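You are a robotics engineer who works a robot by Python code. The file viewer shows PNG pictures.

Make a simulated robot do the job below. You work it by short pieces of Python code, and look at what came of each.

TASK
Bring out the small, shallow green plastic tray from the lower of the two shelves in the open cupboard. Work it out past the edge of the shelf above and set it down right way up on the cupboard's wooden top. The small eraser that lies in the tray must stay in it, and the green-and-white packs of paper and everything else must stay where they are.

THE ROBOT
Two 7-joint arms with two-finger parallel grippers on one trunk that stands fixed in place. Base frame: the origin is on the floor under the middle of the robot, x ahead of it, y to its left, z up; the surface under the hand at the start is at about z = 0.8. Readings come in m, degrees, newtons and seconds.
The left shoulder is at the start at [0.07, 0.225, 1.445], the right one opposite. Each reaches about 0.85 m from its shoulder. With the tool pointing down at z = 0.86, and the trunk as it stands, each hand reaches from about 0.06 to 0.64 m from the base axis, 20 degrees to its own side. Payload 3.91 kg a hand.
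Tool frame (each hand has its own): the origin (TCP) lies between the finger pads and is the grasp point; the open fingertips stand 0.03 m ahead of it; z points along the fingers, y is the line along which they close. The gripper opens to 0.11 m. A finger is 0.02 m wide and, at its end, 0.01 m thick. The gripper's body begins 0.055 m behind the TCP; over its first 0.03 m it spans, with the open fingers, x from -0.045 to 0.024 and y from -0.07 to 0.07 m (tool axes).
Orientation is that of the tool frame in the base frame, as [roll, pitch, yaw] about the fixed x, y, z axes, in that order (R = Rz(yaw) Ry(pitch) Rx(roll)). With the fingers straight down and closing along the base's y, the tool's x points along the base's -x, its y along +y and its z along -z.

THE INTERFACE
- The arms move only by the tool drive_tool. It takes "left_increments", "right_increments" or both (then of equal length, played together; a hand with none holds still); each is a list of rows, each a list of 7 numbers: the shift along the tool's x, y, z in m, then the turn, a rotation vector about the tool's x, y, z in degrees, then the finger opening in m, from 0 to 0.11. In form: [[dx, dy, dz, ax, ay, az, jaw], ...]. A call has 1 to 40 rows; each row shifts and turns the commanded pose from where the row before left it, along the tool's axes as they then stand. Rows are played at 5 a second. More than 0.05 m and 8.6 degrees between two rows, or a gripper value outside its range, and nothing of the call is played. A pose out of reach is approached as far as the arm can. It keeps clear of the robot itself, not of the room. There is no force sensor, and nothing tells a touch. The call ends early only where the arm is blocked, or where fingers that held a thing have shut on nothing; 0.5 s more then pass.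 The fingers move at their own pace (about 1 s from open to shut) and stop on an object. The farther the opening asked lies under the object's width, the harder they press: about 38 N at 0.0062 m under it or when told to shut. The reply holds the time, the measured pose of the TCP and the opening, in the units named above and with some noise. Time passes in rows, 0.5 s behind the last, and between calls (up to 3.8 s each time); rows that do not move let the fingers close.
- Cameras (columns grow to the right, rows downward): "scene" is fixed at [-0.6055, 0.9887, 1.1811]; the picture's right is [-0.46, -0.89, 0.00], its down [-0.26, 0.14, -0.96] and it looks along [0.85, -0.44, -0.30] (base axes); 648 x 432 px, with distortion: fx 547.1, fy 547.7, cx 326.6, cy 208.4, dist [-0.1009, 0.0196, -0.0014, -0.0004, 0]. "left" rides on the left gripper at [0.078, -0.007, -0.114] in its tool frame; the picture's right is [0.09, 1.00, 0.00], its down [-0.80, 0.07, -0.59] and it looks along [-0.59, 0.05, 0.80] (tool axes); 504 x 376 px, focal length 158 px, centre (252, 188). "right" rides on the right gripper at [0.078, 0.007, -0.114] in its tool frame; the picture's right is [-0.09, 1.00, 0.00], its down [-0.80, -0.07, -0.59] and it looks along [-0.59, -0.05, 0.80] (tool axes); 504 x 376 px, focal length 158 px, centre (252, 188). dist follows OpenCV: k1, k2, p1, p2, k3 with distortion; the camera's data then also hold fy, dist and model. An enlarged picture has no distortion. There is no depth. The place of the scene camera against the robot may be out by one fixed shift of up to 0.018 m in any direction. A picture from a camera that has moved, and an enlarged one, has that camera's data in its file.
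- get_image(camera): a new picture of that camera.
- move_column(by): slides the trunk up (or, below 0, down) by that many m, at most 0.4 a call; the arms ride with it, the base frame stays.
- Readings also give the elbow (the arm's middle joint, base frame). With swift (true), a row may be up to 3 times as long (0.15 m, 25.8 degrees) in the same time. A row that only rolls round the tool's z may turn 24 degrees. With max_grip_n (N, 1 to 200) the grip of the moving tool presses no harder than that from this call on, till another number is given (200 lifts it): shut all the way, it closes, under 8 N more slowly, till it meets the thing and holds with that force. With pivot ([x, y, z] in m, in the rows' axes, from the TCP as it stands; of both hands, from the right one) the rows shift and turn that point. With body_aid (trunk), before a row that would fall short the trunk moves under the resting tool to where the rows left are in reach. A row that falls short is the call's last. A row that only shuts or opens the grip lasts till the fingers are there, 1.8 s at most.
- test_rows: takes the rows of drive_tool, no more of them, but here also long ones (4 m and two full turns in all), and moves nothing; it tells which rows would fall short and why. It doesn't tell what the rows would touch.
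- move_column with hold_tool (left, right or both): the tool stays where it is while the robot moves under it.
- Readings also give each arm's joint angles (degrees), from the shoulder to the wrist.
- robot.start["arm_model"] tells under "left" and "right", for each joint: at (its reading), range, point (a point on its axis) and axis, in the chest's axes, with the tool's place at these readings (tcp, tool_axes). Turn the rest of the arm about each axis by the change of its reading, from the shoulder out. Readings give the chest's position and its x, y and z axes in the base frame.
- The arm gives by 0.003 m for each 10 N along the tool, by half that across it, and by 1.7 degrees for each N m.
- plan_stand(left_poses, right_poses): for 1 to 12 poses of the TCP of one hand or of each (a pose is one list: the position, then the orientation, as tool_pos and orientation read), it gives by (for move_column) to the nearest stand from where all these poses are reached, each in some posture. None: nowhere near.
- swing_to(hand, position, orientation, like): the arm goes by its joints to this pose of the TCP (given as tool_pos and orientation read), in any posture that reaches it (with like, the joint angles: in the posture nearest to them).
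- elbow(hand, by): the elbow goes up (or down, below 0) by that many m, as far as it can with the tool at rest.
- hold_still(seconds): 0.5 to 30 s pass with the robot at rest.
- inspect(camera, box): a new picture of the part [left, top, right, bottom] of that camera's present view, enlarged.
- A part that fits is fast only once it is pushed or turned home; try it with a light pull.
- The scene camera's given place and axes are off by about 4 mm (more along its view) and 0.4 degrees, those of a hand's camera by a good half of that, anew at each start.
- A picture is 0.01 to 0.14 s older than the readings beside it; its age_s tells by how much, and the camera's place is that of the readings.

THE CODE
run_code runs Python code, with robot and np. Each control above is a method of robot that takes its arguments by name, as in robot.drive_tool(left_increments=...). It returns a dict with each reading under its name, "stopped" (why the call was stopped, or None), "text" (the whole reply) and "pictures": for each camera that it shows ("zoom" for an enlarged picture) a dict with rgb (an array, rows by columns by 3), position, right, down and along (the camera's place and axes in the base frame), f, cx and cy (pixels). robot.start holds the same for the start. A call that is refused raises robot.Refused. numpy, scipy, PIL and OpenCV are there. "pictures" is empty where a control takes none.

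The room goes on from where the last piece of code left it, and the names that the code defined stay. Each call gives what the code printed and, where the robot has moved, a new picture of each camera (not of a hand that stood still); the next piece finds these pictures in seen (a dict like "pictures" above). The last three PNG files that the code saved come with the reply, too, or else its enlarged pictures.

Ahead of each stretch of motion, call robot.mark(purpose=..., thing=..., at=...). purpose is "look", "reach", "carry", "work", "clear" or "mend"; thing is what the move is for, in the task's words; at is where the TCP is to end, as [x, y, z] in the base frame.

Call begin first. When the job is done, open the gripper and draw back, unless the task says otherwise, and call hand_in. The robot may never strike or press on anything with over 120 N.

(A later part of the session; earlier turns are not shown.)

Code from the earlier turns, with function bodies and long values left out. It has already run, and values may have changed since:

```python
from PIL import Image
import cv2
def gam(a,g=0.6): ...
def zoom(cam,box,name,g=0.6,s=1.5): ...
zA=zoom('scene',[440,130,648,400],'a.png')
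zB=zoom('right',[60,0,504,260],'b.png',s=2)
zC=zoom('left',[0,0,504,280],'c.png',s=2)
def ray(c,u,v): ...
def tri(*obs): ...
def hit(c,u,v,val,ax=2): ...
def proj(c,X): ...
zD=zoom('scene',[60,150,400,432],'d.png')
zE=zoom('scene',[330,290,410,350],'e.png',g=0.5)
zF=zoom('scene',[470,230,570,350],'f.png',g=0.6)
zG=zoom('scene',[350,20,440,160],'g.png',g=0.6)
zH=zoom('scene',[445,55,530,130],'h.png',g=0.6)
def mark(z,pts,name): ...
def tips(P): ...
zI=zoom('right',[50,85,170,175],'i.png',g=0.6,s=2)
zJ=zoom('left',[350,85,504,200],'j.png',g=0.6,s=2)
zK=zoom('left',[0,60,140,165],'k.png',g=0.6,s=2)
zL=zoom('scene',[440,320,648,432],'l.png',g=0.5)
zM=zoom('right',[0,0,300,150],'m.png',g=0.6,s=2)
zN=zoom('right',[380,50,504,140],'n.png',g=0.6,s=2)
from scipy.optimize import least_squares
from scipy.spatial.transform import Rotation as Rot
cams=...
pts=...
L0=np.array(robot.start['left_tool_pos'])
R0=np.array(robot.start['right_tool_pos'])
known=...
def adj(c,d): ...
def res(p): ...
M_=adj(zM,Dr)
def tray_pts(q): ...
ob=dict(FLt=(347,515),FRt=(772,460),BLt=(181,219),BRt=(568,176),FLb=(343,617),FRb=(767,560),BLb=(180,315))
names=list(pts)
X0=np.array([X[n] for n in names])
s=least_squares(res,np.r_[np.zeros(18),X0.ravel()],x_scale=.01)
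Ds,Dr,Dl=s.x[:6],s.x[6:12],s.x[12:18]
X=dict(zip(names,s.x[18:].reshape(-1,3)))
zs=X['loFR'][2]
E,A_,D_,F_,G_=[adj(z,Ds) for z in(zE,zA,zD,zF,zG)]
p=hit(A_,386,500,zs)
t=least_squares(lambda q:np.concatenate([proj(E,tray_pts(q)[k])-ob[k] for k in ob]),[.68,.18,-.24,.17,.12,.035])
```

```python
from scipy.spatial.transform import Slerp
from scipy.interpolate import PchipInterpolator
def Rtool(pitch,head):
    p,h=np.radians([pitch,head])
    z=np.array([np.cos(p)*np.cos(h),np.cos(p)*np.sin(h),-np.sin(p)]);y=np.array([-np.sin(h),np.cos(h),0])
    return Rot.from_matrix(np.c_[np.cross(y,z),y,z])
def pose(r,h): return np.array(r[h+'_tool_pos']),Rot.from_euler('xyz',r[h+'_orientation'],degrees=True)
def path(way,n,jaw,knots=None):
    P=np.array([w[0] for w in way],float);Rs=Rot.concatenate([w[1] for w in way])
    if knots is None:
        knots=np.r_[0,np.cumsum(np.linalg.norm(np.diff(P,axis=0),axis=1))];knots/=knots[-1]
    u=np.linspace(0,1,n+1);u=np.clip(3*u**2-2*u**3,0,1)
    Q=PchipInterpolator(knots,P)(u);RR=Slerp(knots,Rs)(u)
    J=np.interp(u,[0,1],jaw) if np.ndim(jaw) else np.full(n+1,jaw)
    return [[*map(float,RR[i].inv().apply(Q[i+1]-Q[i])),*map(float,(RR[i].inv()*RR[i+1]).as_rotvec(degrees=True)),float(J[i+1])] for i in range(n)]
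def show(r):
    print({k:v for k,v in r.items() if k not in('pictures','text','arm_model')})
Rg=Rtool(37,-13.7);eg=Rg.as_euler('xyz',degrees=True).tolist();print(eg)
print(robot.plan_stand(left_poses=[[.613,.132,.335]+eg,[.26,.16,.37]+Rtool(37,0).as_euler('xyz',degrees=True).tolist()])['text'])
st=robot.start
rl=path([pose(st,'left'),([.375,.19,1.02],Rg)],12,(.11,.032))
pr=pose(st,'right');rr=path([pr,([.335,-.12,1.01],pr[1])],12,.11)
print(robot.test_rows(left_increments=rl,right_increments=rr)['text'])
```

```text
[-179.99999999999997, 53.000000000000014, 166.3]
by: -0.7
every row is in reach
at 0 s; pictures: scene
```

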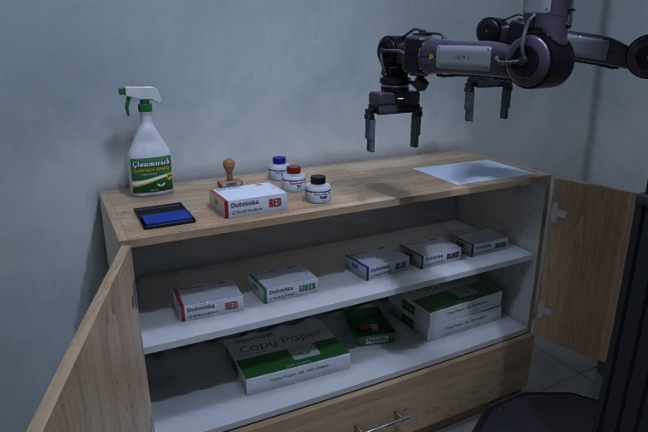

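```python
AM=robot.start['arm_model']
def fk(h,q,chest):
    m=AM[h];R=np.eye(3);t_=np.zeros(3);P=[];Ax=[]
    for i in range(7):
        p=np.array(m['point'][i]);a=np.array(m['axis'][i])
        P.append(R@p+t_+chest);Ax.append(R@a)
        Ri=Rot.from_rotvec(a/np.linalg.norm(a)*np.radians(q[i]-m['at'][i])).as_matrix()
        t_=t_+R@(p-Ri@p);R=R@Ri
    return R@np.array(m['tcp'])+t_+chest,R@np.array(m['tool_axes']).T,np.array(P),np.array(Ax)
def ik(h,p,Rt,chest,q0):
    lo,hi=np.array(AM[h]['range']).T
    def f(q):
        a,b,_,_=fk(h,q,chest)
        return np.r_[(a-p)*1000,Rot.from_matrix(b@Rt.as_matrix().T).as_rotvec(degrees=True)*5,(q-q0)*.01]
    s=least_squares(f,q0,bounds=(lo,hi));return s.x,np.abs(s.fun[:6]).max()
for by in(-.58,-.63,-.68):
    ch=np.array([.0034,.0007,1.4443+by]);q=np.array(AM['left']['at']);print(by)
    for p,R in[([.375,.19,.42],Rg),([.56,.145,.37],Rg),([.613,.132,.335],Rg),([.613,.132,.347],Rg),([.45,.17,.355],Rg),([.26,.19,.37],Rtool(37,0))]:
        q,e=ik('left',np.array(p),R,ch,q);_,_,P,Ax=fk('left',q,ch)
        print(p,q.round(0),round(e,2),'elb',P[3].round(3),'j5',P[4].round(3),'j6',P[5].round(3))
```

```text
-0.58
[0.375, 0.19, 0.42] [-42.  -6.   7. 120. -20. -25.  -5.] 0.0 elb [-0.115  0.197  0.629] j5 [0.156 0.241 0.549] j6 [0.228 0.226 0.534]
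[0.56, 0.145, 0.37] [ -5.  -7.   2.  85. -10. -28. -10.] 0.0 elb [0.062 0.19  0.566] j5 [0.339 0.192 0.496] j6 [0.413 0.181 0.484]
[0.613, 0.132, 0.335] [  7.  -7.   1.  66.  -8. -21. -11.] 0.0 elb [0.128 0.19  0.572] j5 [0.394 0.18  0.47 ] j6 [0.466 0.168 0.449]
[0.613, 0.132, 0.347] [  6.  -7.   1.  69.  -8. -24. -11.] 0.0 elb [0.123 0.189 0.571] j5 [0.394 0.179 0.479] j6 [0.466 0.168 0.461]
[0.45, 0.17, 0.355] [-25.  -5.   4.  99. -14. -23.  -9.] 0.0 elb [-0.037  0.198  0.585] j5 [0.231 0.219 0.488] j6 [0.303 0.206 0.469]
[0.26, 0.19, 0.37] [-61. -14.   2. 117.  -8.  -4. -12.] 0.0 elb [-0.174  0.152  0.704] j5 [0.046 0.189 0.526] j6 [0.108 0.19  0.484]
-0.63
[0.375, 0.19, 0.42] [-44.  -5.   7. 129. -21. -32.  -1.] 0.0 elb [-0.124  0.203  0.586] j5 [0.155 0.243 0.541] j6 [0.228 0.226 0.534]
[0.56, 0.145, 0.37] [ -7.  -6.  -0.  95.  -9. -36.  -7.] 0.0 elb [0.054 0.195 0.516] j5 [0.339 0.193 0.486] j6 [0.413 0.181 0.484]
[0.613, 0.132, 0.335] [  4.  -6.  -1.  77.  -7. -30.  -9.] 0.0 elb [0.113 0.193 0.519] j5 [0.392 0.18  0.459] j6 [0.466 0.168 0.449]
[0.613, 0.132, 0.347] [  4.  -6.  -1.  79.  -7. -32.  -8.] 0.0 elb [0.111 0.192 0.519] j5 [0.392 0.18  0.468] j6 [0.466 0.168 0.461]
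[0.45, 0.17, 0.355] [-27.  -4.   2. 109. -14. -30.  -6.] 0.0 elb [-0.049  0.205  0.539] j5 [0.23  0.22  0.479] j6 [0.303 0.206 0.469]
[0.26, 0.19, 0.37] [-66. -23.   5. 126. -16.  -9. -16.] 2.04 elb [-0.175  0.109  0.683] j5 [0.044 0.188 0.519] j6 [0.11  0.191 0.483]
-0.68
[0.375, 0.19, 0.42] [-45.  -3.   7. 138. -24. -39.   5.] 0.0 elb [-0.127  0.209  0.538] j5 [0.156 0.247 0.532] j6 [0.228 0.226 0.534]
[0.56, 0.145, 0.37] [ -7.  -4.  -2. 103. -10. -44.  -4.] 0.0 elb [0.054 0.205 0.465] j5 [0.339 0.195 0.476] j6 [0.413 0.181 0.484]
[0.613, 0.132, 0.335] [  3.  -4.  -3.  86.  -7. -38.  -5.] 0.0 elb [0.107 0.201 0.468] j5 [0.392 0.182 0.449] j6 [0.466 0.168 0.449]
[0.613, 0.132, 0.347] [  3.  -4.  -3.  88.  -7. -40.  -5.] 0.0 elb [0.107 0.201 0.468] j5 [0.392 0.182 0.458] j6 [0.466 0.168 0.461]
[0.45, 0.17, 0.355] [-28.  -2.   1. 118. -14. -37.  -1.] 0.0 elb [-0.055  0.216  0.491] j5 [0.229 0.223 0.469] j6 [0.303 0.206 0.469]
[0.26, 0.19, 0.37] [-66.  22. -20. 136.  29. -14.   2.] 0.0 elb [-0.179  0.331  0.633] j5 [0.039 0.19  0.514] j6 [0.108 0.19  0.484]
at 0 s; pictures: none, as the robot has not moved
```

```python
rl=path([pose(st,'left'),([.37,.191,1.0],Rg)],12,(.11,.032))
robot.mark(purpose='reach',thing='green plastic tray',at=[.37,.191,.42])
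r=robot.drive_tool(left_increments=rl,right_increments=rr);show(r)
```

```text
{'stopped': None, 'time_s': 4.0, 'left_tool_pos': [0.3681, 0.1894, 1.0006], 'left_orientation': [179.8, 53.1, 166.1], 'left_finger_gap': 0.0331, 'left_joint angles': [-43.6, -5.5, 6.8, 120.6, -20.2, -24.2, -4.9], 'left_elbow': [-0.1253, 0.197, 1.2156], 'right_tool_pos': [0.3335, -0.1202, 1.0104], 'right_orientation': [180.0, -0.1, 180.0], 'right_finger_gap': 0.1101, 'right_joint angles': [-16.7, 7.7, -22.0, 119.0, 3.9, -100.8, 19.4], 'right_elbow': [0.0021, -0.2589, 1.1546], "left joints allow a turn about the tool's z of": [200.0, -10.0], "right joints allow a turn about the tool's z of": [190.0, 0.0], 'trunk travel left (down, up)': [-0.94, 0.0], 'chest position': [0.0018, 0.0001, 1.4455], 'chest axes': [[1.0, 0.0, -0.001], [0.0, 1.0, 0.0], [0.001, 0.0, 1.0]]}
at 4 s; pictures: scene, right, left
```

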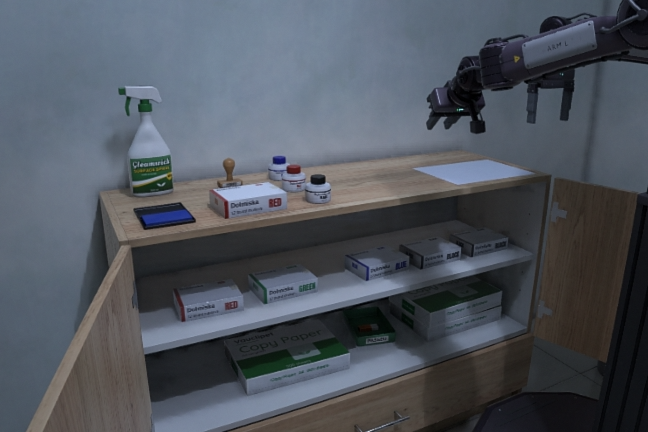

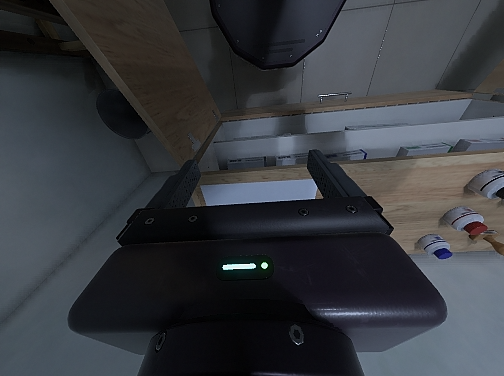

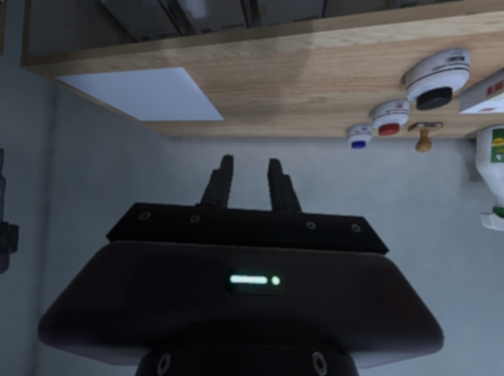

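```python
seen1=dict(seen)
a,b=hit(seen['right'],180,163,.8),hit(seen['right'],42,0,.8);print('door top edge',a,b)
ydoor=np.interp(0.05,[b[0],a[0]],[b[1],a[1]]);print(ydoor)
if ydoor<-.38:
    robot.mark(purpose='reach',thing='green plastic tray',at=[.368,.189,.42])
    r=robot.move_column(by=-.4);show(r)
    if r['stopped'] is None:
        r=robot.move_column(by=-.18);show(r)
```

```text
door top edge [ 0.4082 -0.2932  0.8   ] [ 0.151  -0.3922  0.8   ]
-0.3922
{'stopped': None, 'time_s': 9.3, 'left_tool_pos': [0.3682, 0.1897, 0.5999], 'left_orientation': [179.9, 53.1, 166.1], 'left_finger_gap': 0.0331, 'left_joint angles': [-43.7, -5.6, 6.8, 120.8, -20.2, -24.4, -4.8], 'left_elbow': [-0.1216, 0.1977, 0.8175], 'right_tool_pos': [0.3325, -0.1217, 0.6109], 'right_orientation': [180.0, -0.1, 180.0], 'right_finger_gap': 0.1101, 'right_joint angles': [-16.9, 7.0, -21.0, 119.2, 1.6, -101.0, 20.6], 'right_elbow': [0.0059, -0.2555, 0.7554], 'trunk travel left (down, up)': [-0.54, 0.4], 'chest position': [0.0007, 0.0004, 1.0453], 'chest axes': [[1.0, 0.0, -0.0012], [0.0, 1.0, -0.0001], [0.0012, 0.0001, 1.0]]}
{'stopped': None, 'time_s': 12.1, 'left_tool_pos': [0.3669, 0.1909, 0.4218], 'left_orientation': [179.9, 53.1, 166.1], 'left_finger_gap': 0.0331, 'left_joint angles': [-43.7, -5.5, 7.0, 120.9, -20.3, -24.3, -4.7], 'left_elbow': [-0.1212, 0.1987, 0.6368], 'right_tool_pos': [0.3341, -0.1204, 0.4315], 'right_orientation': [180.0, -0.1, 180.0], 'right_finger_gap': 0.1101, 'right_joint angles': [-16.8, 6.9, -21.0, 119.1, 1.5, -101.0, 20.7], 'right_elbow': [0.0007, -0.2548, 0.5744], 'trunk travel left (down, up)': [-0.36, 0.58], 'chest position': [0.0007, -0.0005, 0.8651], 'chest axes': [[1.0, 0.0, -0.0012], [0.0, 1.0, -0.0001], [0.0012, 0.0001, 1.0]]}
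at 12 s; pictures: scene, right, left
```

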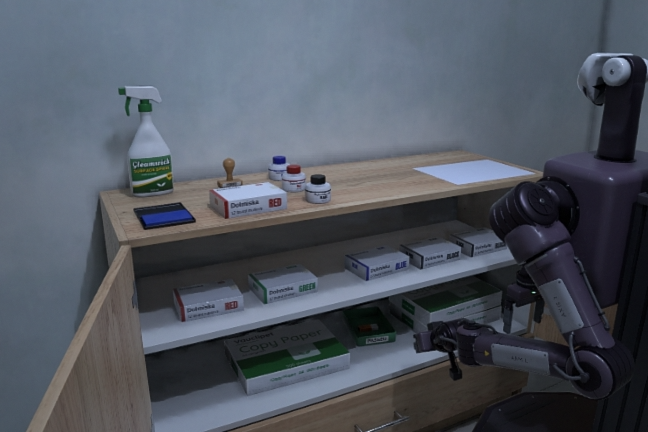

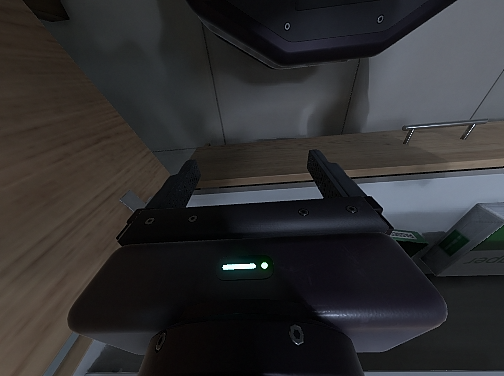

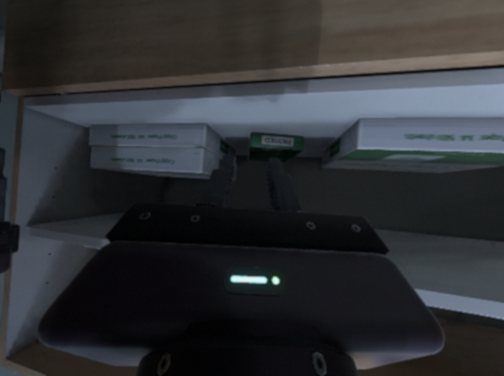

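```python
def overlay(z,D,name,q=None,flip=False):
    c=adj(z,D);im=z['rgb'].copy()
    for k,p in tray_pts(t.x if q is None else q).items():
        u,v=proj(c,p);cv2.circle(im,(int(round(u)),int(round(v))),2,(255,0,0),-1);print(k,round(u),round(v),end='; ')
    print();Image.fromarray(im).save(name)
zP=zoom('left',[220,105,332,189],'p.png',g=0.45,s=2);overlay(zP,np.zeros(6),'p.png')
zQ=zoom('right',[370,200,470,275],'q.png',g=0.5,s=2);overlay(zQ,np.zeros(6),'q.png')
zR=zoom('scene',[330,260,540,400],'r.png',g=0.55)
```

```text
p.png (752, 1008, 3)
FLt 753 419; FRt 270 378; BLt 579 527; BRt 253 501; FLb 761 295; FRb 279 252; BLb 585 443; 
q.png (752, 1008, 3)
FLt 591 442; FRt 93 392; BLt 113 792; BRt -285 762; FLb 474 327; FRb 6 277; BLb 45 683; 
r.png (654, 972, 3)
at 12 s; pictures: p.png, q.png, r.png
```

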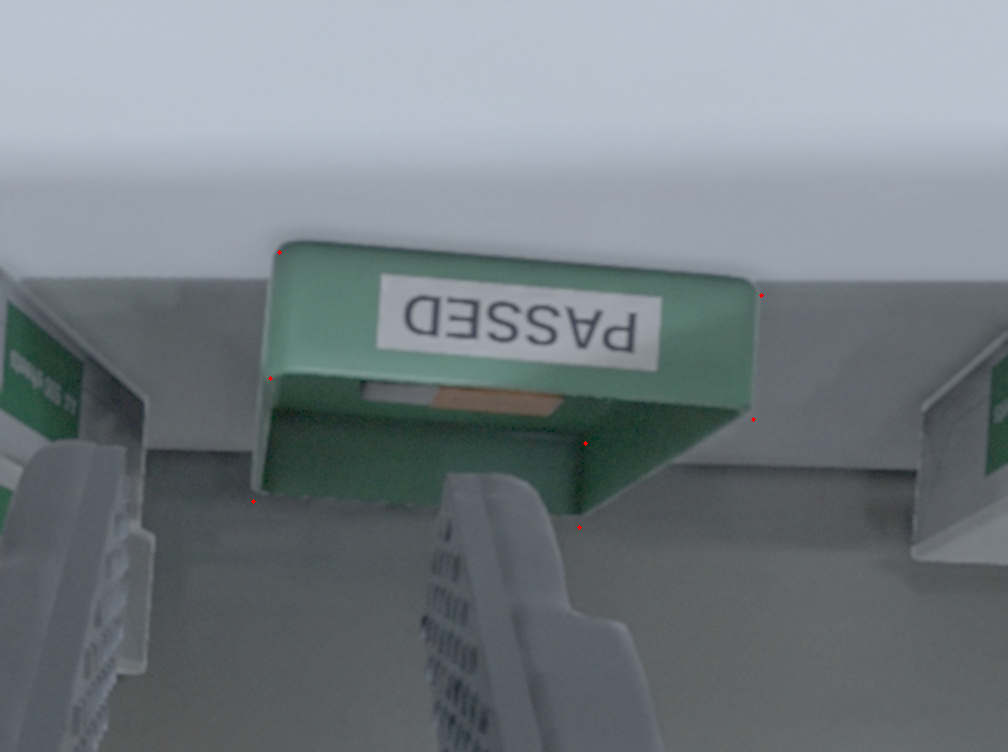

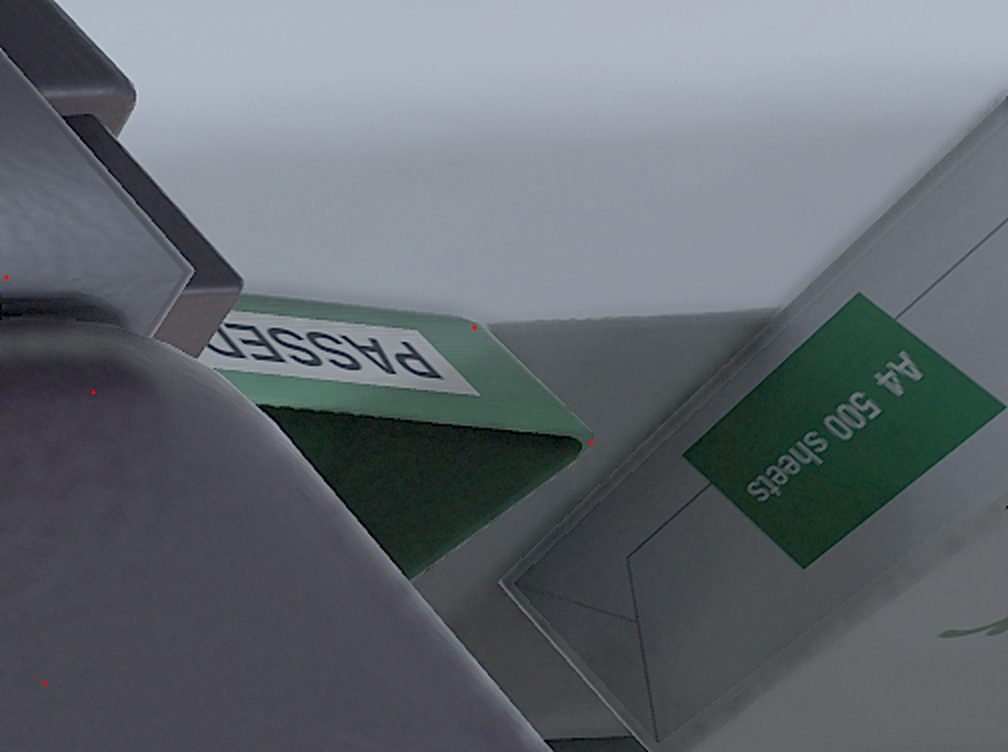

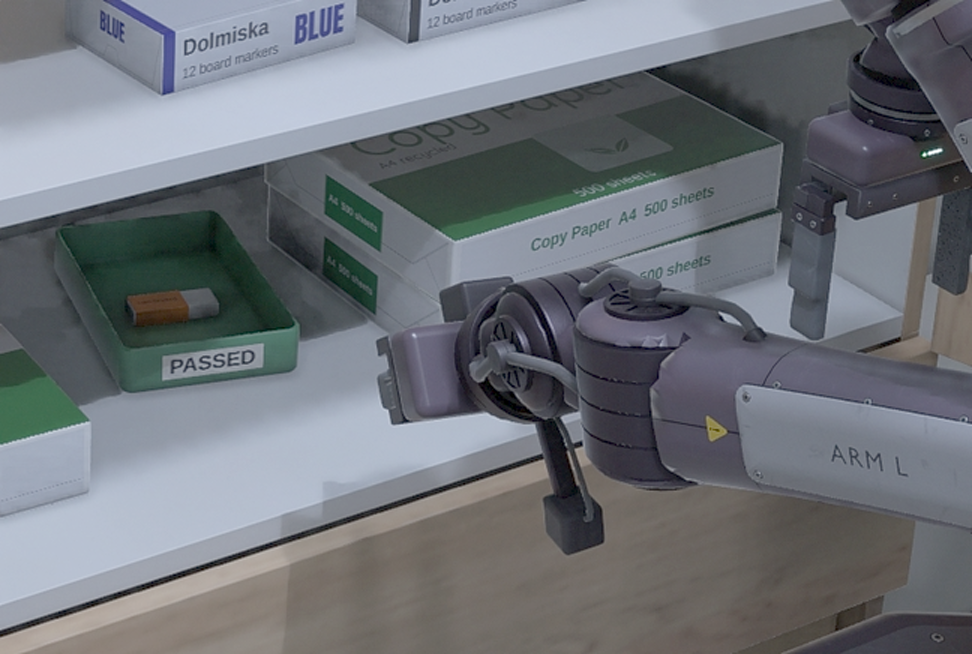

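```python
TL=tri((E,441,527),(zP,658,370),(zQ,480,396));BL=tri((E,440,584),(zP,662,297),(zQ,418,331))
TR=tri((E,682,495),(zP,376,348));BR=tri((E,680,552),(zP,381,274))
print(TL,BL,TR,BR)
print('hand cams only',tri((zP,658,370),(zQ,480,396)),tri((zP,662,297),(zQ,418,331)))
print('pack back corner',tri((zP,924,408),(zQ,499,582)))
R_=adj(zR,Ds);p,Rm=pose(r,'left')
print(zP['position'],proj(R_,zP['position']))
for y in(.222,.232,.242):print('cam low',hit(R_,567,554,y,1)-p)
print('plug',hit(R_,644,282,.243,1)-p)
```

```text
(array([0.5971, 0.2349, 0.326 ]), [0.0016, 0.0021, 0.0009]) (array([0.5966, 0.2348, 0.3082]), [0.0018, 0.0025, 0.0011]) (array([0.5859, 0.1639, 0.3235]), [0.0009, 0.0009]) (array([0.5861, 0.1637, 0.3049]), [0.0013, 0.0013])
hand cams only (array([0.5966, 0.235 , 0.3254]), [0.0014, 0.0014]) (array([0.5959, 0.2349, 0.3075]), [0.0017, 0.0017])
pack back corner (array([0.7291, 0.3278, 0.299 ]), [0.0016, 0.0016])
[0.2323 0.217  0.4274] [562.11165438 509.2707735 ]
cam low [-0.1463  0.0311 -0.0126]
cam low [-0.1571  0.0411 -0.0025]
cam low [-0.1679  0.0511  0.0075]
plug [-0.2051  0.0521  0.1798]
at 12 s; pictures: none, as the robot has not moved
```

```python
G=np.array([.615,.1317,.335]);av=np.array([np.cos(np.radians(-13.7)),np.sin(np.radians(-13.7)),0]);bv=np.array([-av[1],av[0],0])
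pre=G-.045*av+[0,0,.034]
rows=path([pose(r,'left'),(pre,Rg)],11,.032)
tr=robot.test_rows(left_increments=rows)['text'];print(tr)
if 'every row' in tr:
    robot.mark(purpose='reach',thing='green plastic tray',at=G.tolist())
    r=robot.drive_tool(left_increments=rows);show(r)
    zP=zoom('left',[200,90,400,240],'p.png',g=0.45,s=2);overlay(zP,np.zeros(6),'p.png')
    zR=zoom('scene',[320,240,500,360],'r.png',g=0.55)
```

```text
every row is in reach
{'stopped': None, 'time_s': 14.9, 'left_tool_pos': [0.5729, 0.1415, 0.3681], 'left_orientation': [179.8, 53.1, 166.1], 'left_finger_gap': 0.0331, 'left_joint angles': [-3.1, -7.0, 1.5, 82.8, -9.3, -28.0, -10.8], 'left_elbow': [0.0733, 0.1892, 0.5657], 'right_tool_pos': [0.3343, -0.1204, 0.4311], 'right_orientation': [180.0, -0.1, 180.0], 'right_finger_gap': 0.1101, 'right_joint angles': [-16.9, 7.0, -21.1, 119.3, 1.5, -101.0, 20.8], 'right_elbow': [0.0009, -0.2526, 0.5744], "left joints allow a turn about the tool's z of": [290.0, 0.0], 'trunk travel left (down, up)': [-0.36, 0.58], 'chest position': [0.0018, 0.0004, 0.8644], 'chest axes': [[1.0, 0.0, -0.0023], [0.0, 1.0, 0.0001], [0.0023, -0.0001, 1.0]]}
p.png (752, 1008, 3)
FLt 920 319; FRt 267 265; BLt 547 415; BRt 244 392; FLb 930 151; FRb 279 90; BLb 552 337; 
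r.png (654, 972, 3)
at 15 s; pictures: scene, left, p.png, r.png
```

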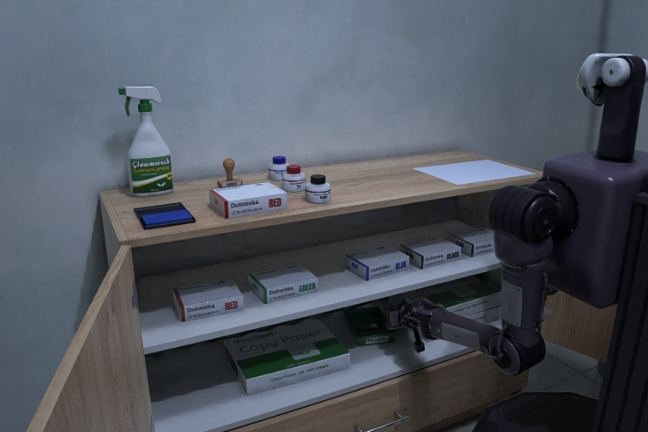

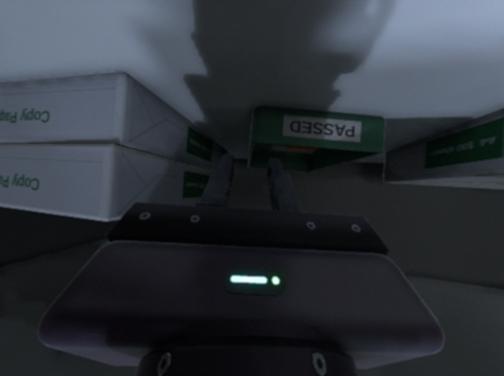

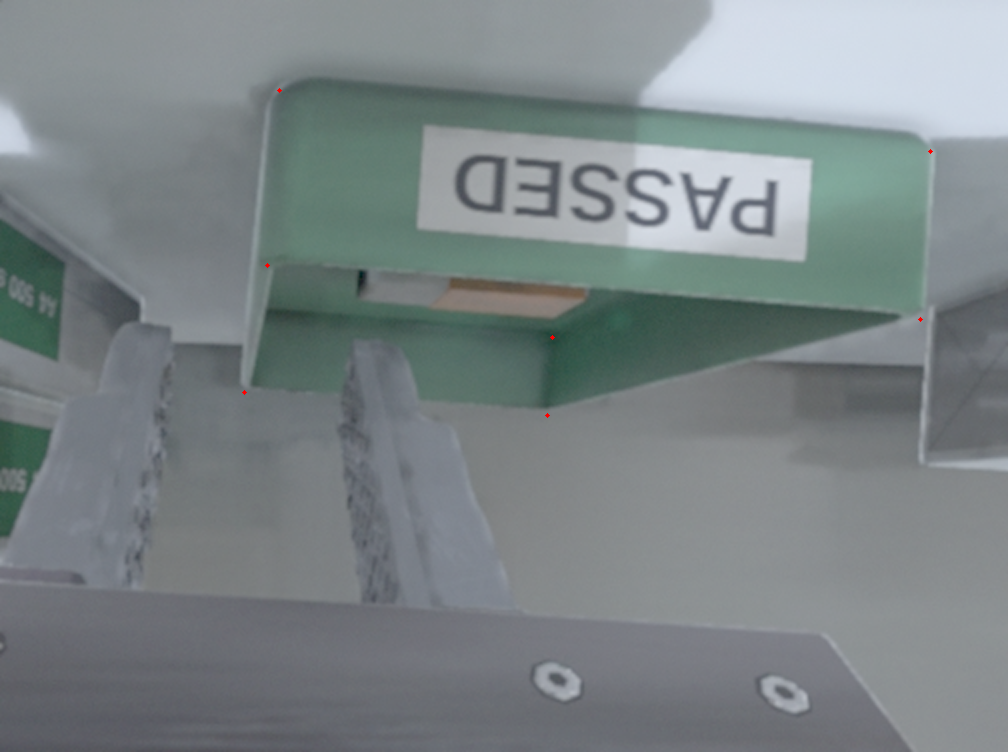

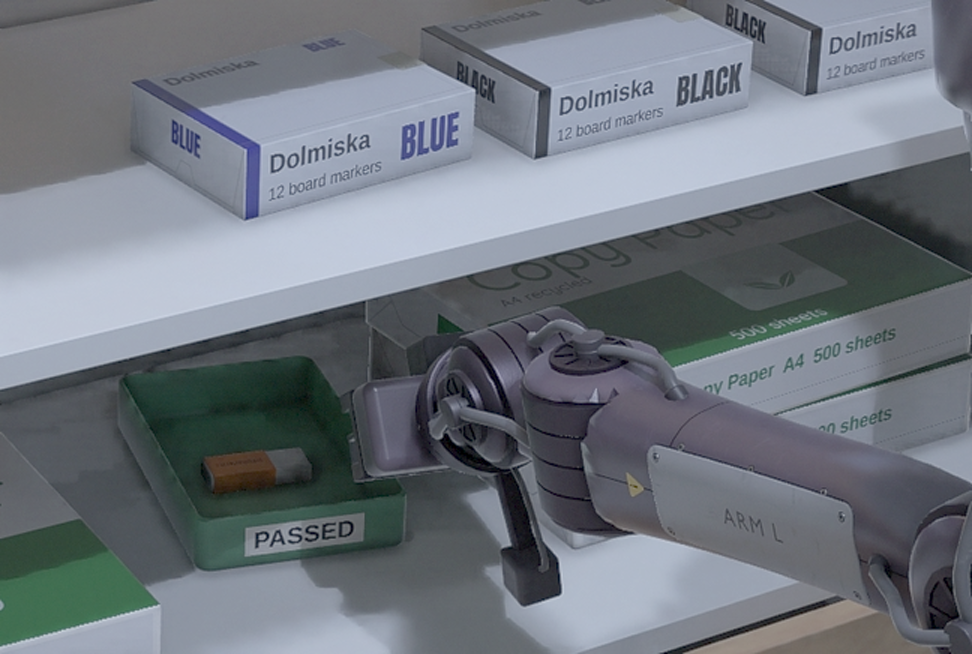

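```python
G=np.array([.615,.1317,.334])
rows=path([pose(r,'left'),(G,Rg)],6,.032)+[[0,0,0,0,0,0,.032],[0,0,0,0,0,0,0.]]
robot.mark(purpose='reach',thing='green plastic tray',at=G.tolist())
r=robot.drive_tool(left_increments=rows);show(r)
zP=zoom('left',[200,100,460,260],'p.png',g=0.45,s=2);overlay(zP,np.zeros(6),'p.png')
zR=zoom('scene',[320,240,500,360],'r.png',g=0.55)
```

```text
{'stopped': None, 'time_s': 17.8, 'left_tool_pos': [0.6134, 0.1331, 0.3319], 'left_orientation': [179.9, 53.1, 166.1], 'left_finger_gap': 0.0023, 'left_joint angles': [7.2, -6.7, 1.4, 65.9, -7.9, -21.3, -11.4], 'left_elbow': [0.1246, 0.191, 0.5697], 'right_tool_pos': [0.3343, -0.1204, 0.4311], 'right_orientation': [180.0, -0.1, 180.0], 'right_finger_gap': 0.1101, 'right_joint angles': [-16.9, 7.0, -21.1, 119.3, 1.5, -101.0, 20.8], 'right_elbow': [0.0009, -0.2526, 0.5744], "left joints allow a turn about the tool's z of": [300.0, 0.0], 'trunk travel left (down, up)': [-0.36, 0.58], 'chest position': [0.002, 0.0004, 0.8644], 'chest axes': [[1.0, 0.0, -0.0025], [0.0, 1.0, 0.0001], [0.0025, -0.0001, 1.0]]}
p.png (752, 1008, 3)
FLt 905 426; FRt 196 374; BLt 451 417; BRt 181 398; FLb 916 244; FRb 210 181; BLb 455 347; 
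r.png (654, 972, 3)
at 18 s; pictures: scene, left, p.png, r.png
```

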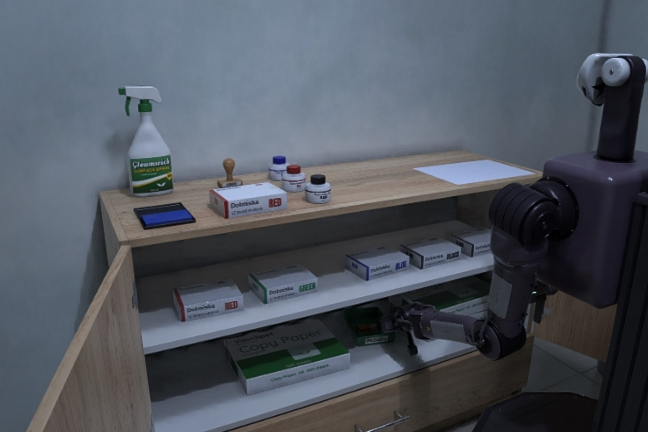

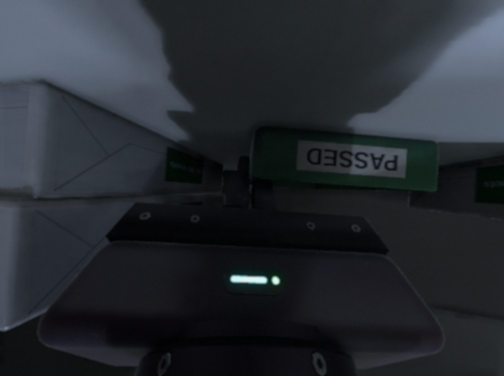

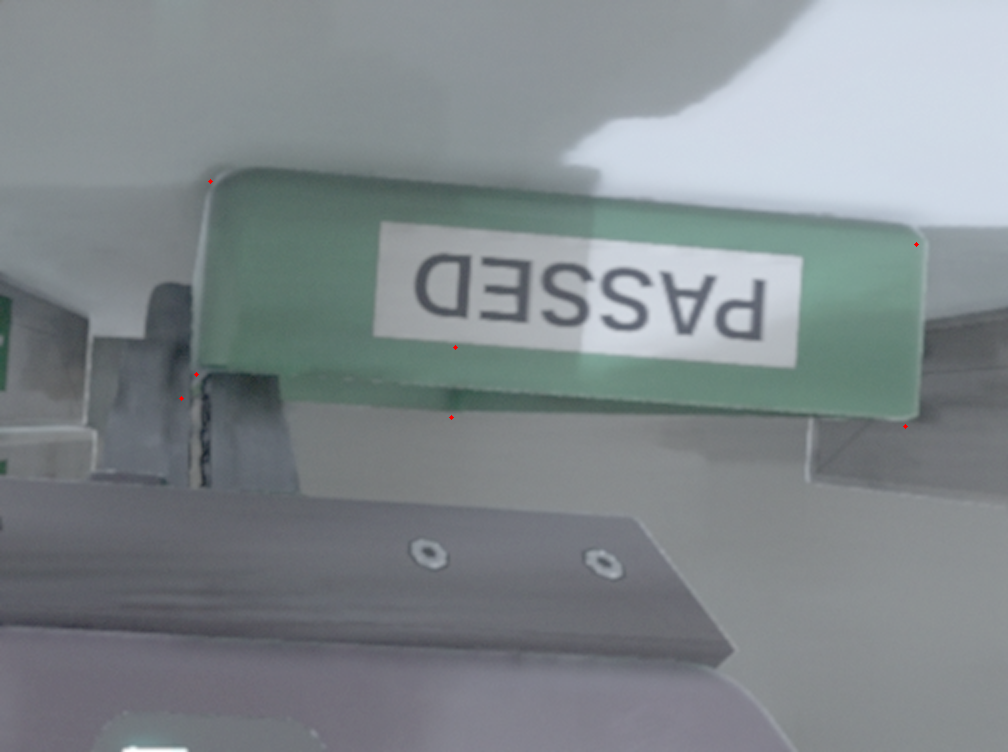

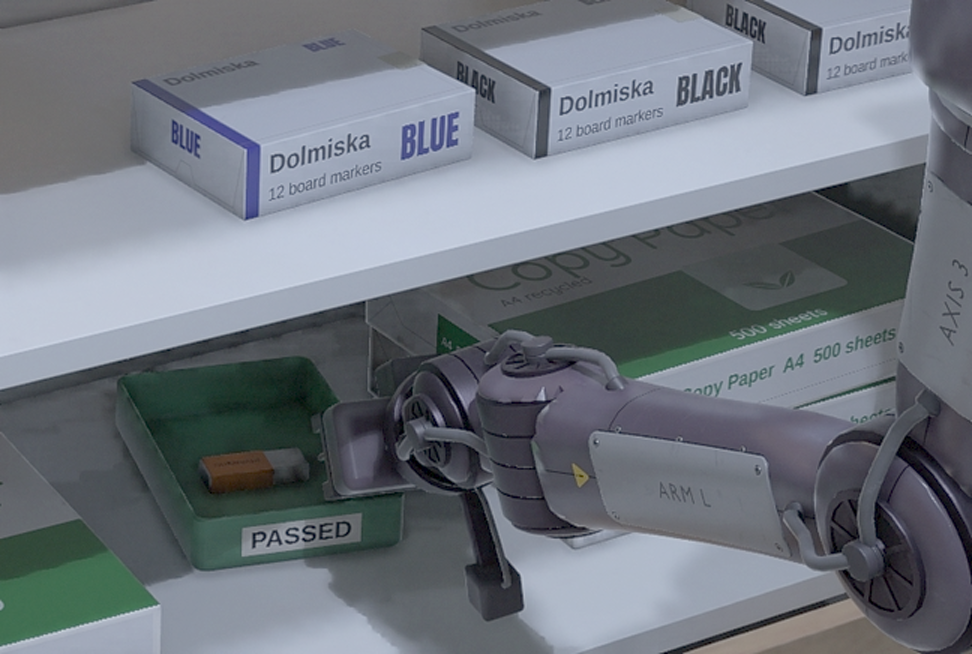

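```python
zgrasp=r['left_tool_pos'][2]
def label():
    z=robot.inspect(camera='left',box=[200,100,460,260])['pictures']['zoom']
    return cv2.cvtColor(gam(z['rgb'],.45),cv2.COLOR_RGB2GRAY).astype(np.float32)
hp=lambda g:cv2.GaussianBlur(g,(0,0),1)-cv2.GaussianBlur(g,(0,0),6)
tmpl=hp(label())[108:188,182:406]
def slip():
    m=cv2.matchTemplate(hp(label()),tmpl,cv2.TM_CCOEFF_NORMED);_,v,_,l=cv2.minMaxLoc(m);return v,l[0]-182,l[1]-108
R0t=Rtool(37,0);out=[.268,.18,.365]
robot.mark(purpose='carry',thing='green plastic tray',at=out)
p,Rm=pose(r,'left')
r=robot.drive_tool(left_increments=path([(p,Rm),(p-.008*av+[0,0,.015],Rm)],4,0.));show(r)
sl=slip();print(sl)
rows=path([pose(r,'left'),([.48,.158,.357],Rtool(37,-9)),(out,R0t)],18,0.)
tr=robot.test_rows(left_increments=rows)['text'];print(tr)
if r['stopped'] is None and sl[0]>.6 and max(abs(sl[1]),abs(sl[2]))<12 and 'every row' in tr:
    r=robot.drive_tool(left_increments=rows);show(r);print(slip())
zP=zoom('left',[200,100,460,260],'p.png',g=0.45,s=2)
zR=zoom('scene',[380,290,560,420],'r.png',g=0.55)
```

```text
{'stopped': None, 'time_s': 19.0, 'left_tool_pos': [0.6057, 0.1339, 0.3487], 'left_orientation': [179.8, 53.1, 166.1], 'left_finger_gap': 0.0047, 'left_joint angles': [4.7, -6.8, 1.2, 71.2, -8.0, -24.1, -11.1], 'left_elbow': [0.1152, 0.1894, 0.5684], 'right_tool_pos': [0.3343, -0.1204, 0.431], 'right_orientation': [180.0, -0.1, 180.0], 'right_finger_gap': 0.1101, 'right_joint angles': [-16.9, 7.0, -21.1, 119.3, 1.5, -101.0, 20.8], 'right_elbow': [0.0009, -0.2526, 0.5744], "left joints allow a turn about the tool's z of": [290.0, 0.0], 'trunk travel left (down, up)': [-0.36, 0.58], 'chest position': [0.002, 0.0004, 0.8644], 'chest axes': [[1.0, 0.0, -0.0025], [0.0, 1.0, 0.0001], [0.0025, -0.0001, 1.0]]}
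(0.9494835138320923, 0, -45)
every row is in reach
p.png (752, 1008, 3)
r.png (654, 972, 3)
at 19 s; pictures: scene, left, p.png, r.png
```

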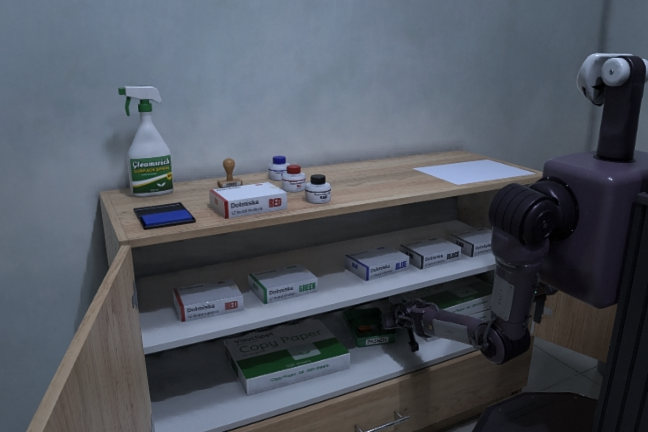

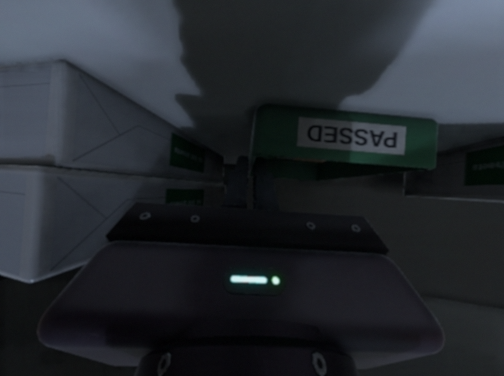

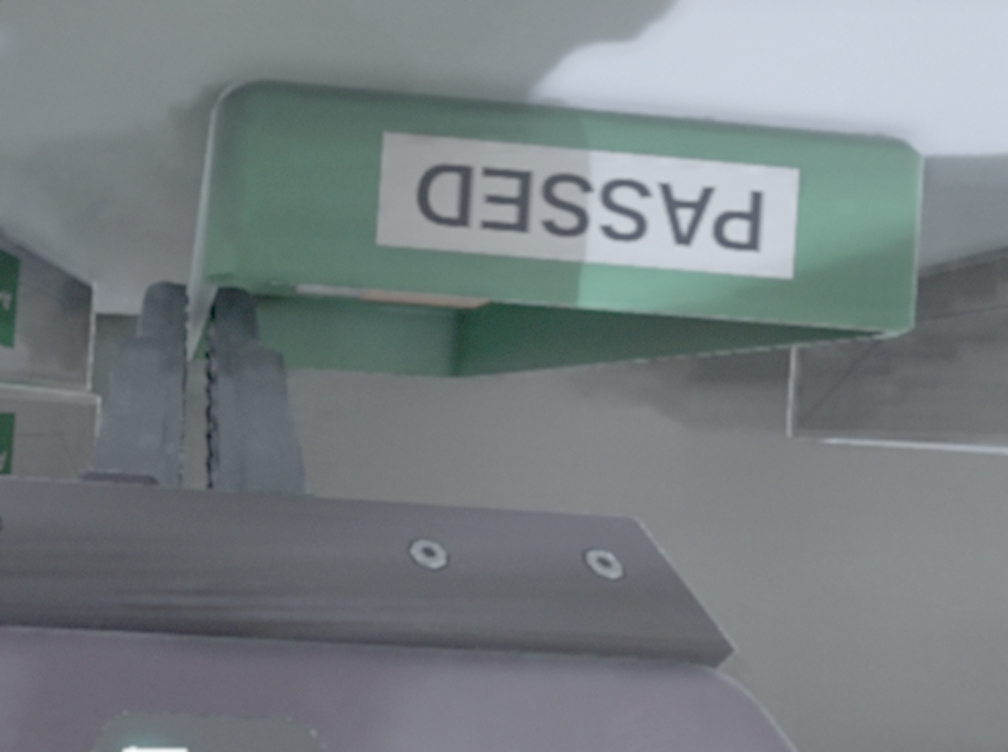

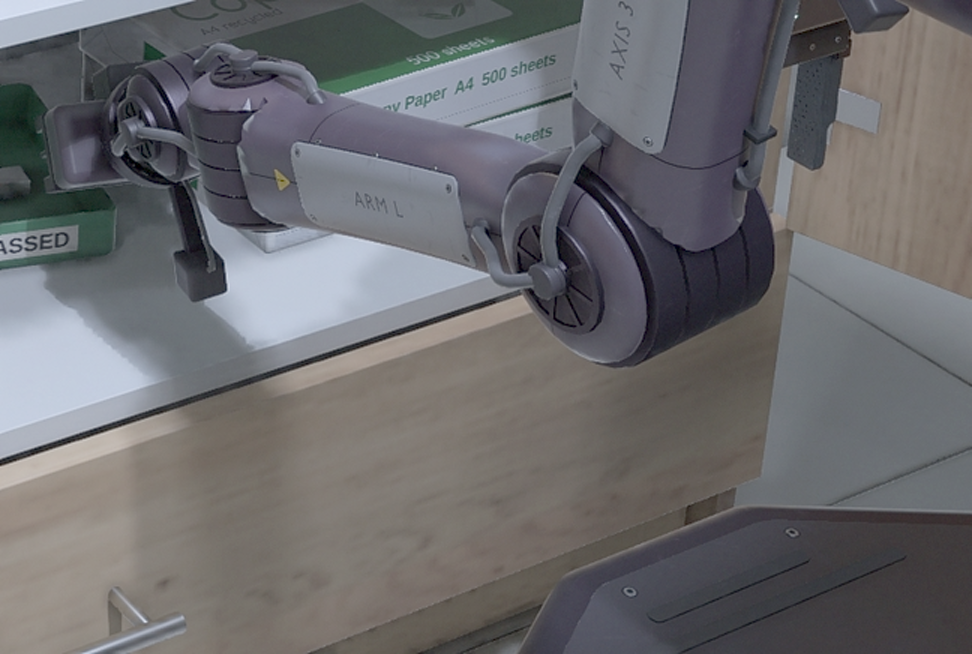

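```python
print(r['text'])
g=robot.get_image(camera='left');show(g);print(g['text'])
zP=zoom('left',[210,140,294,203],'p.png',g=0.45,s=2)
zP2=zoom('left',[200,80,460,240],'p2.png',g=0.45,s=2);overlay(zP2,np.zeros(6),'p2.png')
zE2=zoom('scene',[330,290,410,350],'e.png',g=0.5);overlay(zE2,Ds,'e.png')
```

```text
time_s: 19.0
left_tool_pos: [0.6057, 0.1339, 0.3487]
left_orientation: [179.8, 53.1, 166.1]
left_finger_gap: 0.0047
left_joint angles: [4.7, -6.8, 1.2, 71.2, -8.0, -24.1, -11.1]
left_elbow: [0.1152, 0.1894, 0.5684]
right_tool_pos: [0.3343, -0.1204, 0.431]
right_orientation: [180.0, -0.1, 180.0]
right_finger_gap: 0.1101
right_joint angles: [-16.9, 7.0, -21.1, 119.3, 1.5, -101.0, 20.8]
right_elbow: [0.0009, -0.2526, 0.5744]
left joints allow a turn about the tool's z of: [290.0, 0.0]
trunk travel left (down, up): [-0.36, 0.58]
chest position: [0.002, 0.0004, 0.8644]
chest axes: [[1.0, 0.0, -0.0025], [0.0, 1.0, 0.0001], [0.0025, -0.0001, 1.0]]
{'stopped': None, 'taken': ''}
taken
p.png (752, 1008, 3)
p2.png (752, 1008, 3)
FLt 862 414; FRt 205 360; BLt 446 458; BRt 184 439; FLb 873 244; FRb 218 181; BLb 451 391; 
e.png (654, 972, 3)
FLt 347 515; FRt 771 460; BLt 180 220; BRt 569 175; FLb 345 617; FRb 767 561; BLb 179 315;
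at 19 s; pictures: p.png, p2.png, e.png
```

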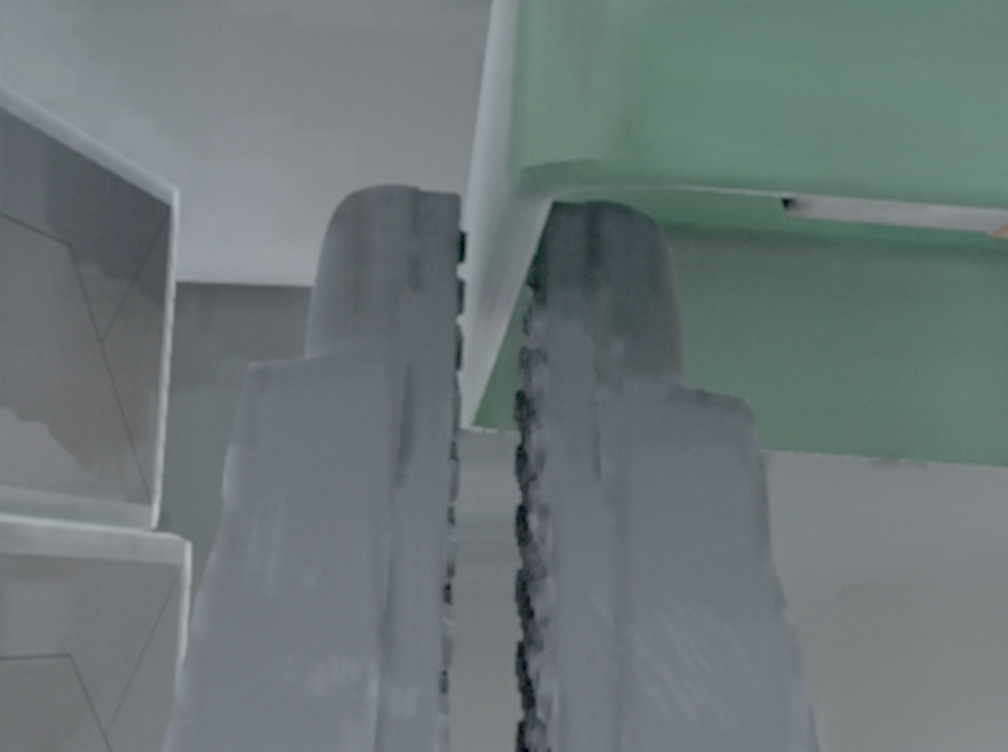

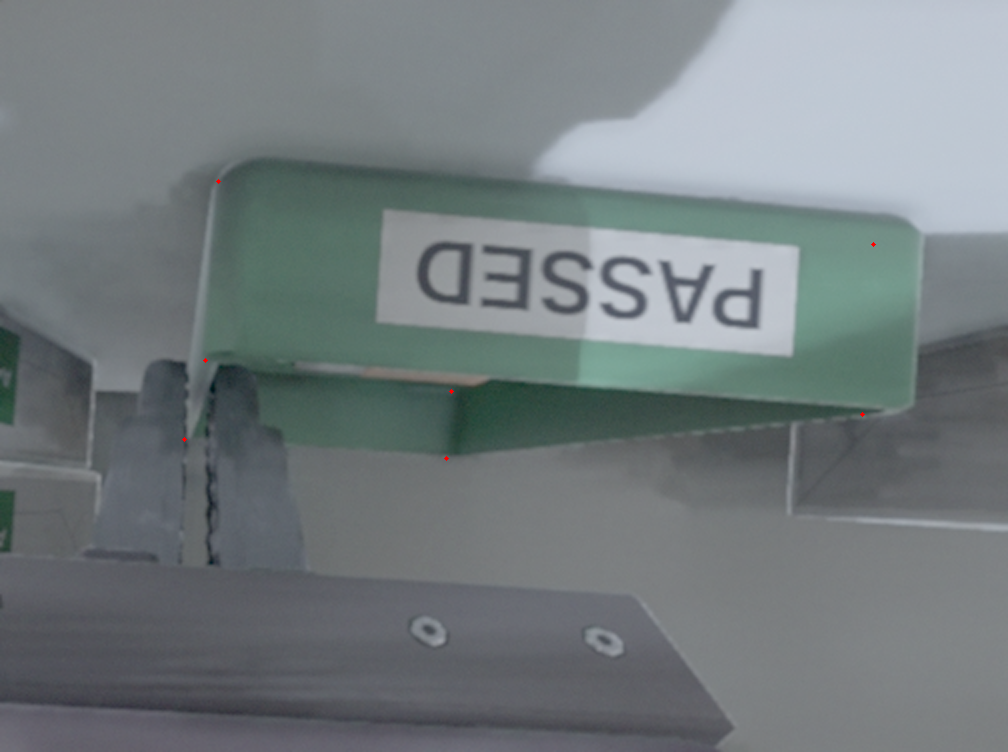

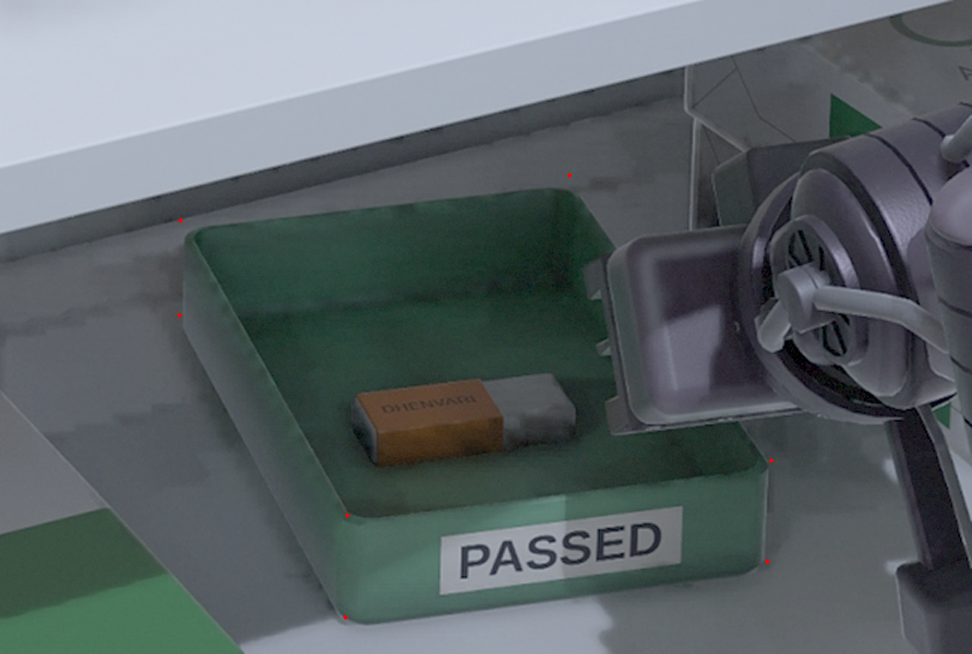

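```python
robot.mark(purpose='mend',thing='green plastic tray',at=r['left_tool_pos'])
for i in range(2):
    r=robot.hold_still(seconds=.5);print(r['time_s'],r['left_finger_gap'],r['left_tool_pos'],r['stopped'])
```

```text
19.5 0.002 [0.6057, 0.1338, 0.3485] None
20.0 0.002 [0.6057, 0.1339, 0.3485] None
at 20 s; pictures: scene, left
```

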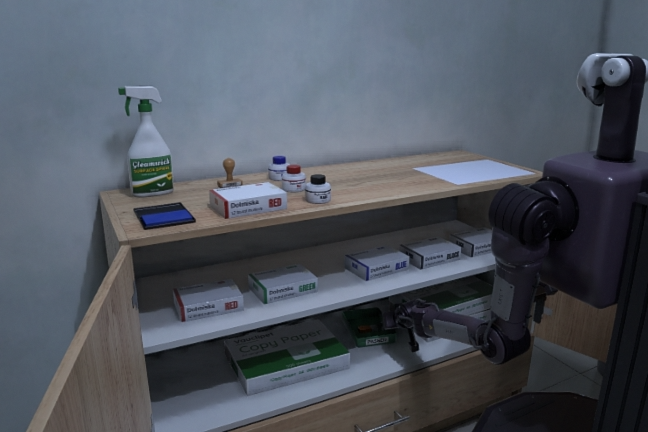

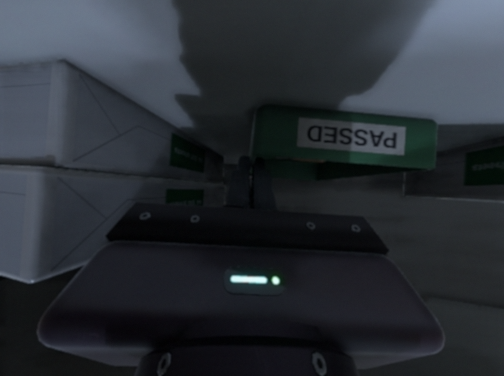

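```python
p,Rm=pose(r,'left');G2=p+.008*av;G2[2]=.3325
robot.mark(purpose='mend',thing='green plastic tray',at=G2.tolist())
Z=lambda j:[0,0,0,0,0,0,j]
rows=[Z(.016)]+path([(p,Rm),(G2,Rm)],4,.016)+[Z(.016),Z(0.)]+[Z(0.)]*4
r=robot.drive_tool(left_increments=rows);print(r['time_s'],r['left_finger_gap'],r['left_tool_pos'],r['stopped'])
r=robot.drive_tool(left_increments=[Z(0.)]*2);print(r['time_s'],r['left_finger_gap'],r['left_tool_pos'],r['stopped'])
r=robot.hold_still(seconds=.5);print(r['time_s'],r['left_finger_gap'],r['left_tool_pos'],r['stopped'])
zP=zoom('left',[200,100,460,260],'p.png',g=0.45,s=2)
zE2=zoom('scene',[330,290,410,350],'e.png',g=0.5)
```

```text
23.0 0.0021 [0.6157, 0.132, 0.3324] None
23.5 0.0021 [0.6157, 0.1321, 0.3324] None
24.0 0.0021 [0.6157, 0.1321, 0.3324] None
p.png (752, 1008, 3)
e.png (654, 972, 3)
at 24 s; pictures: scene, left, p.png, e.png
```

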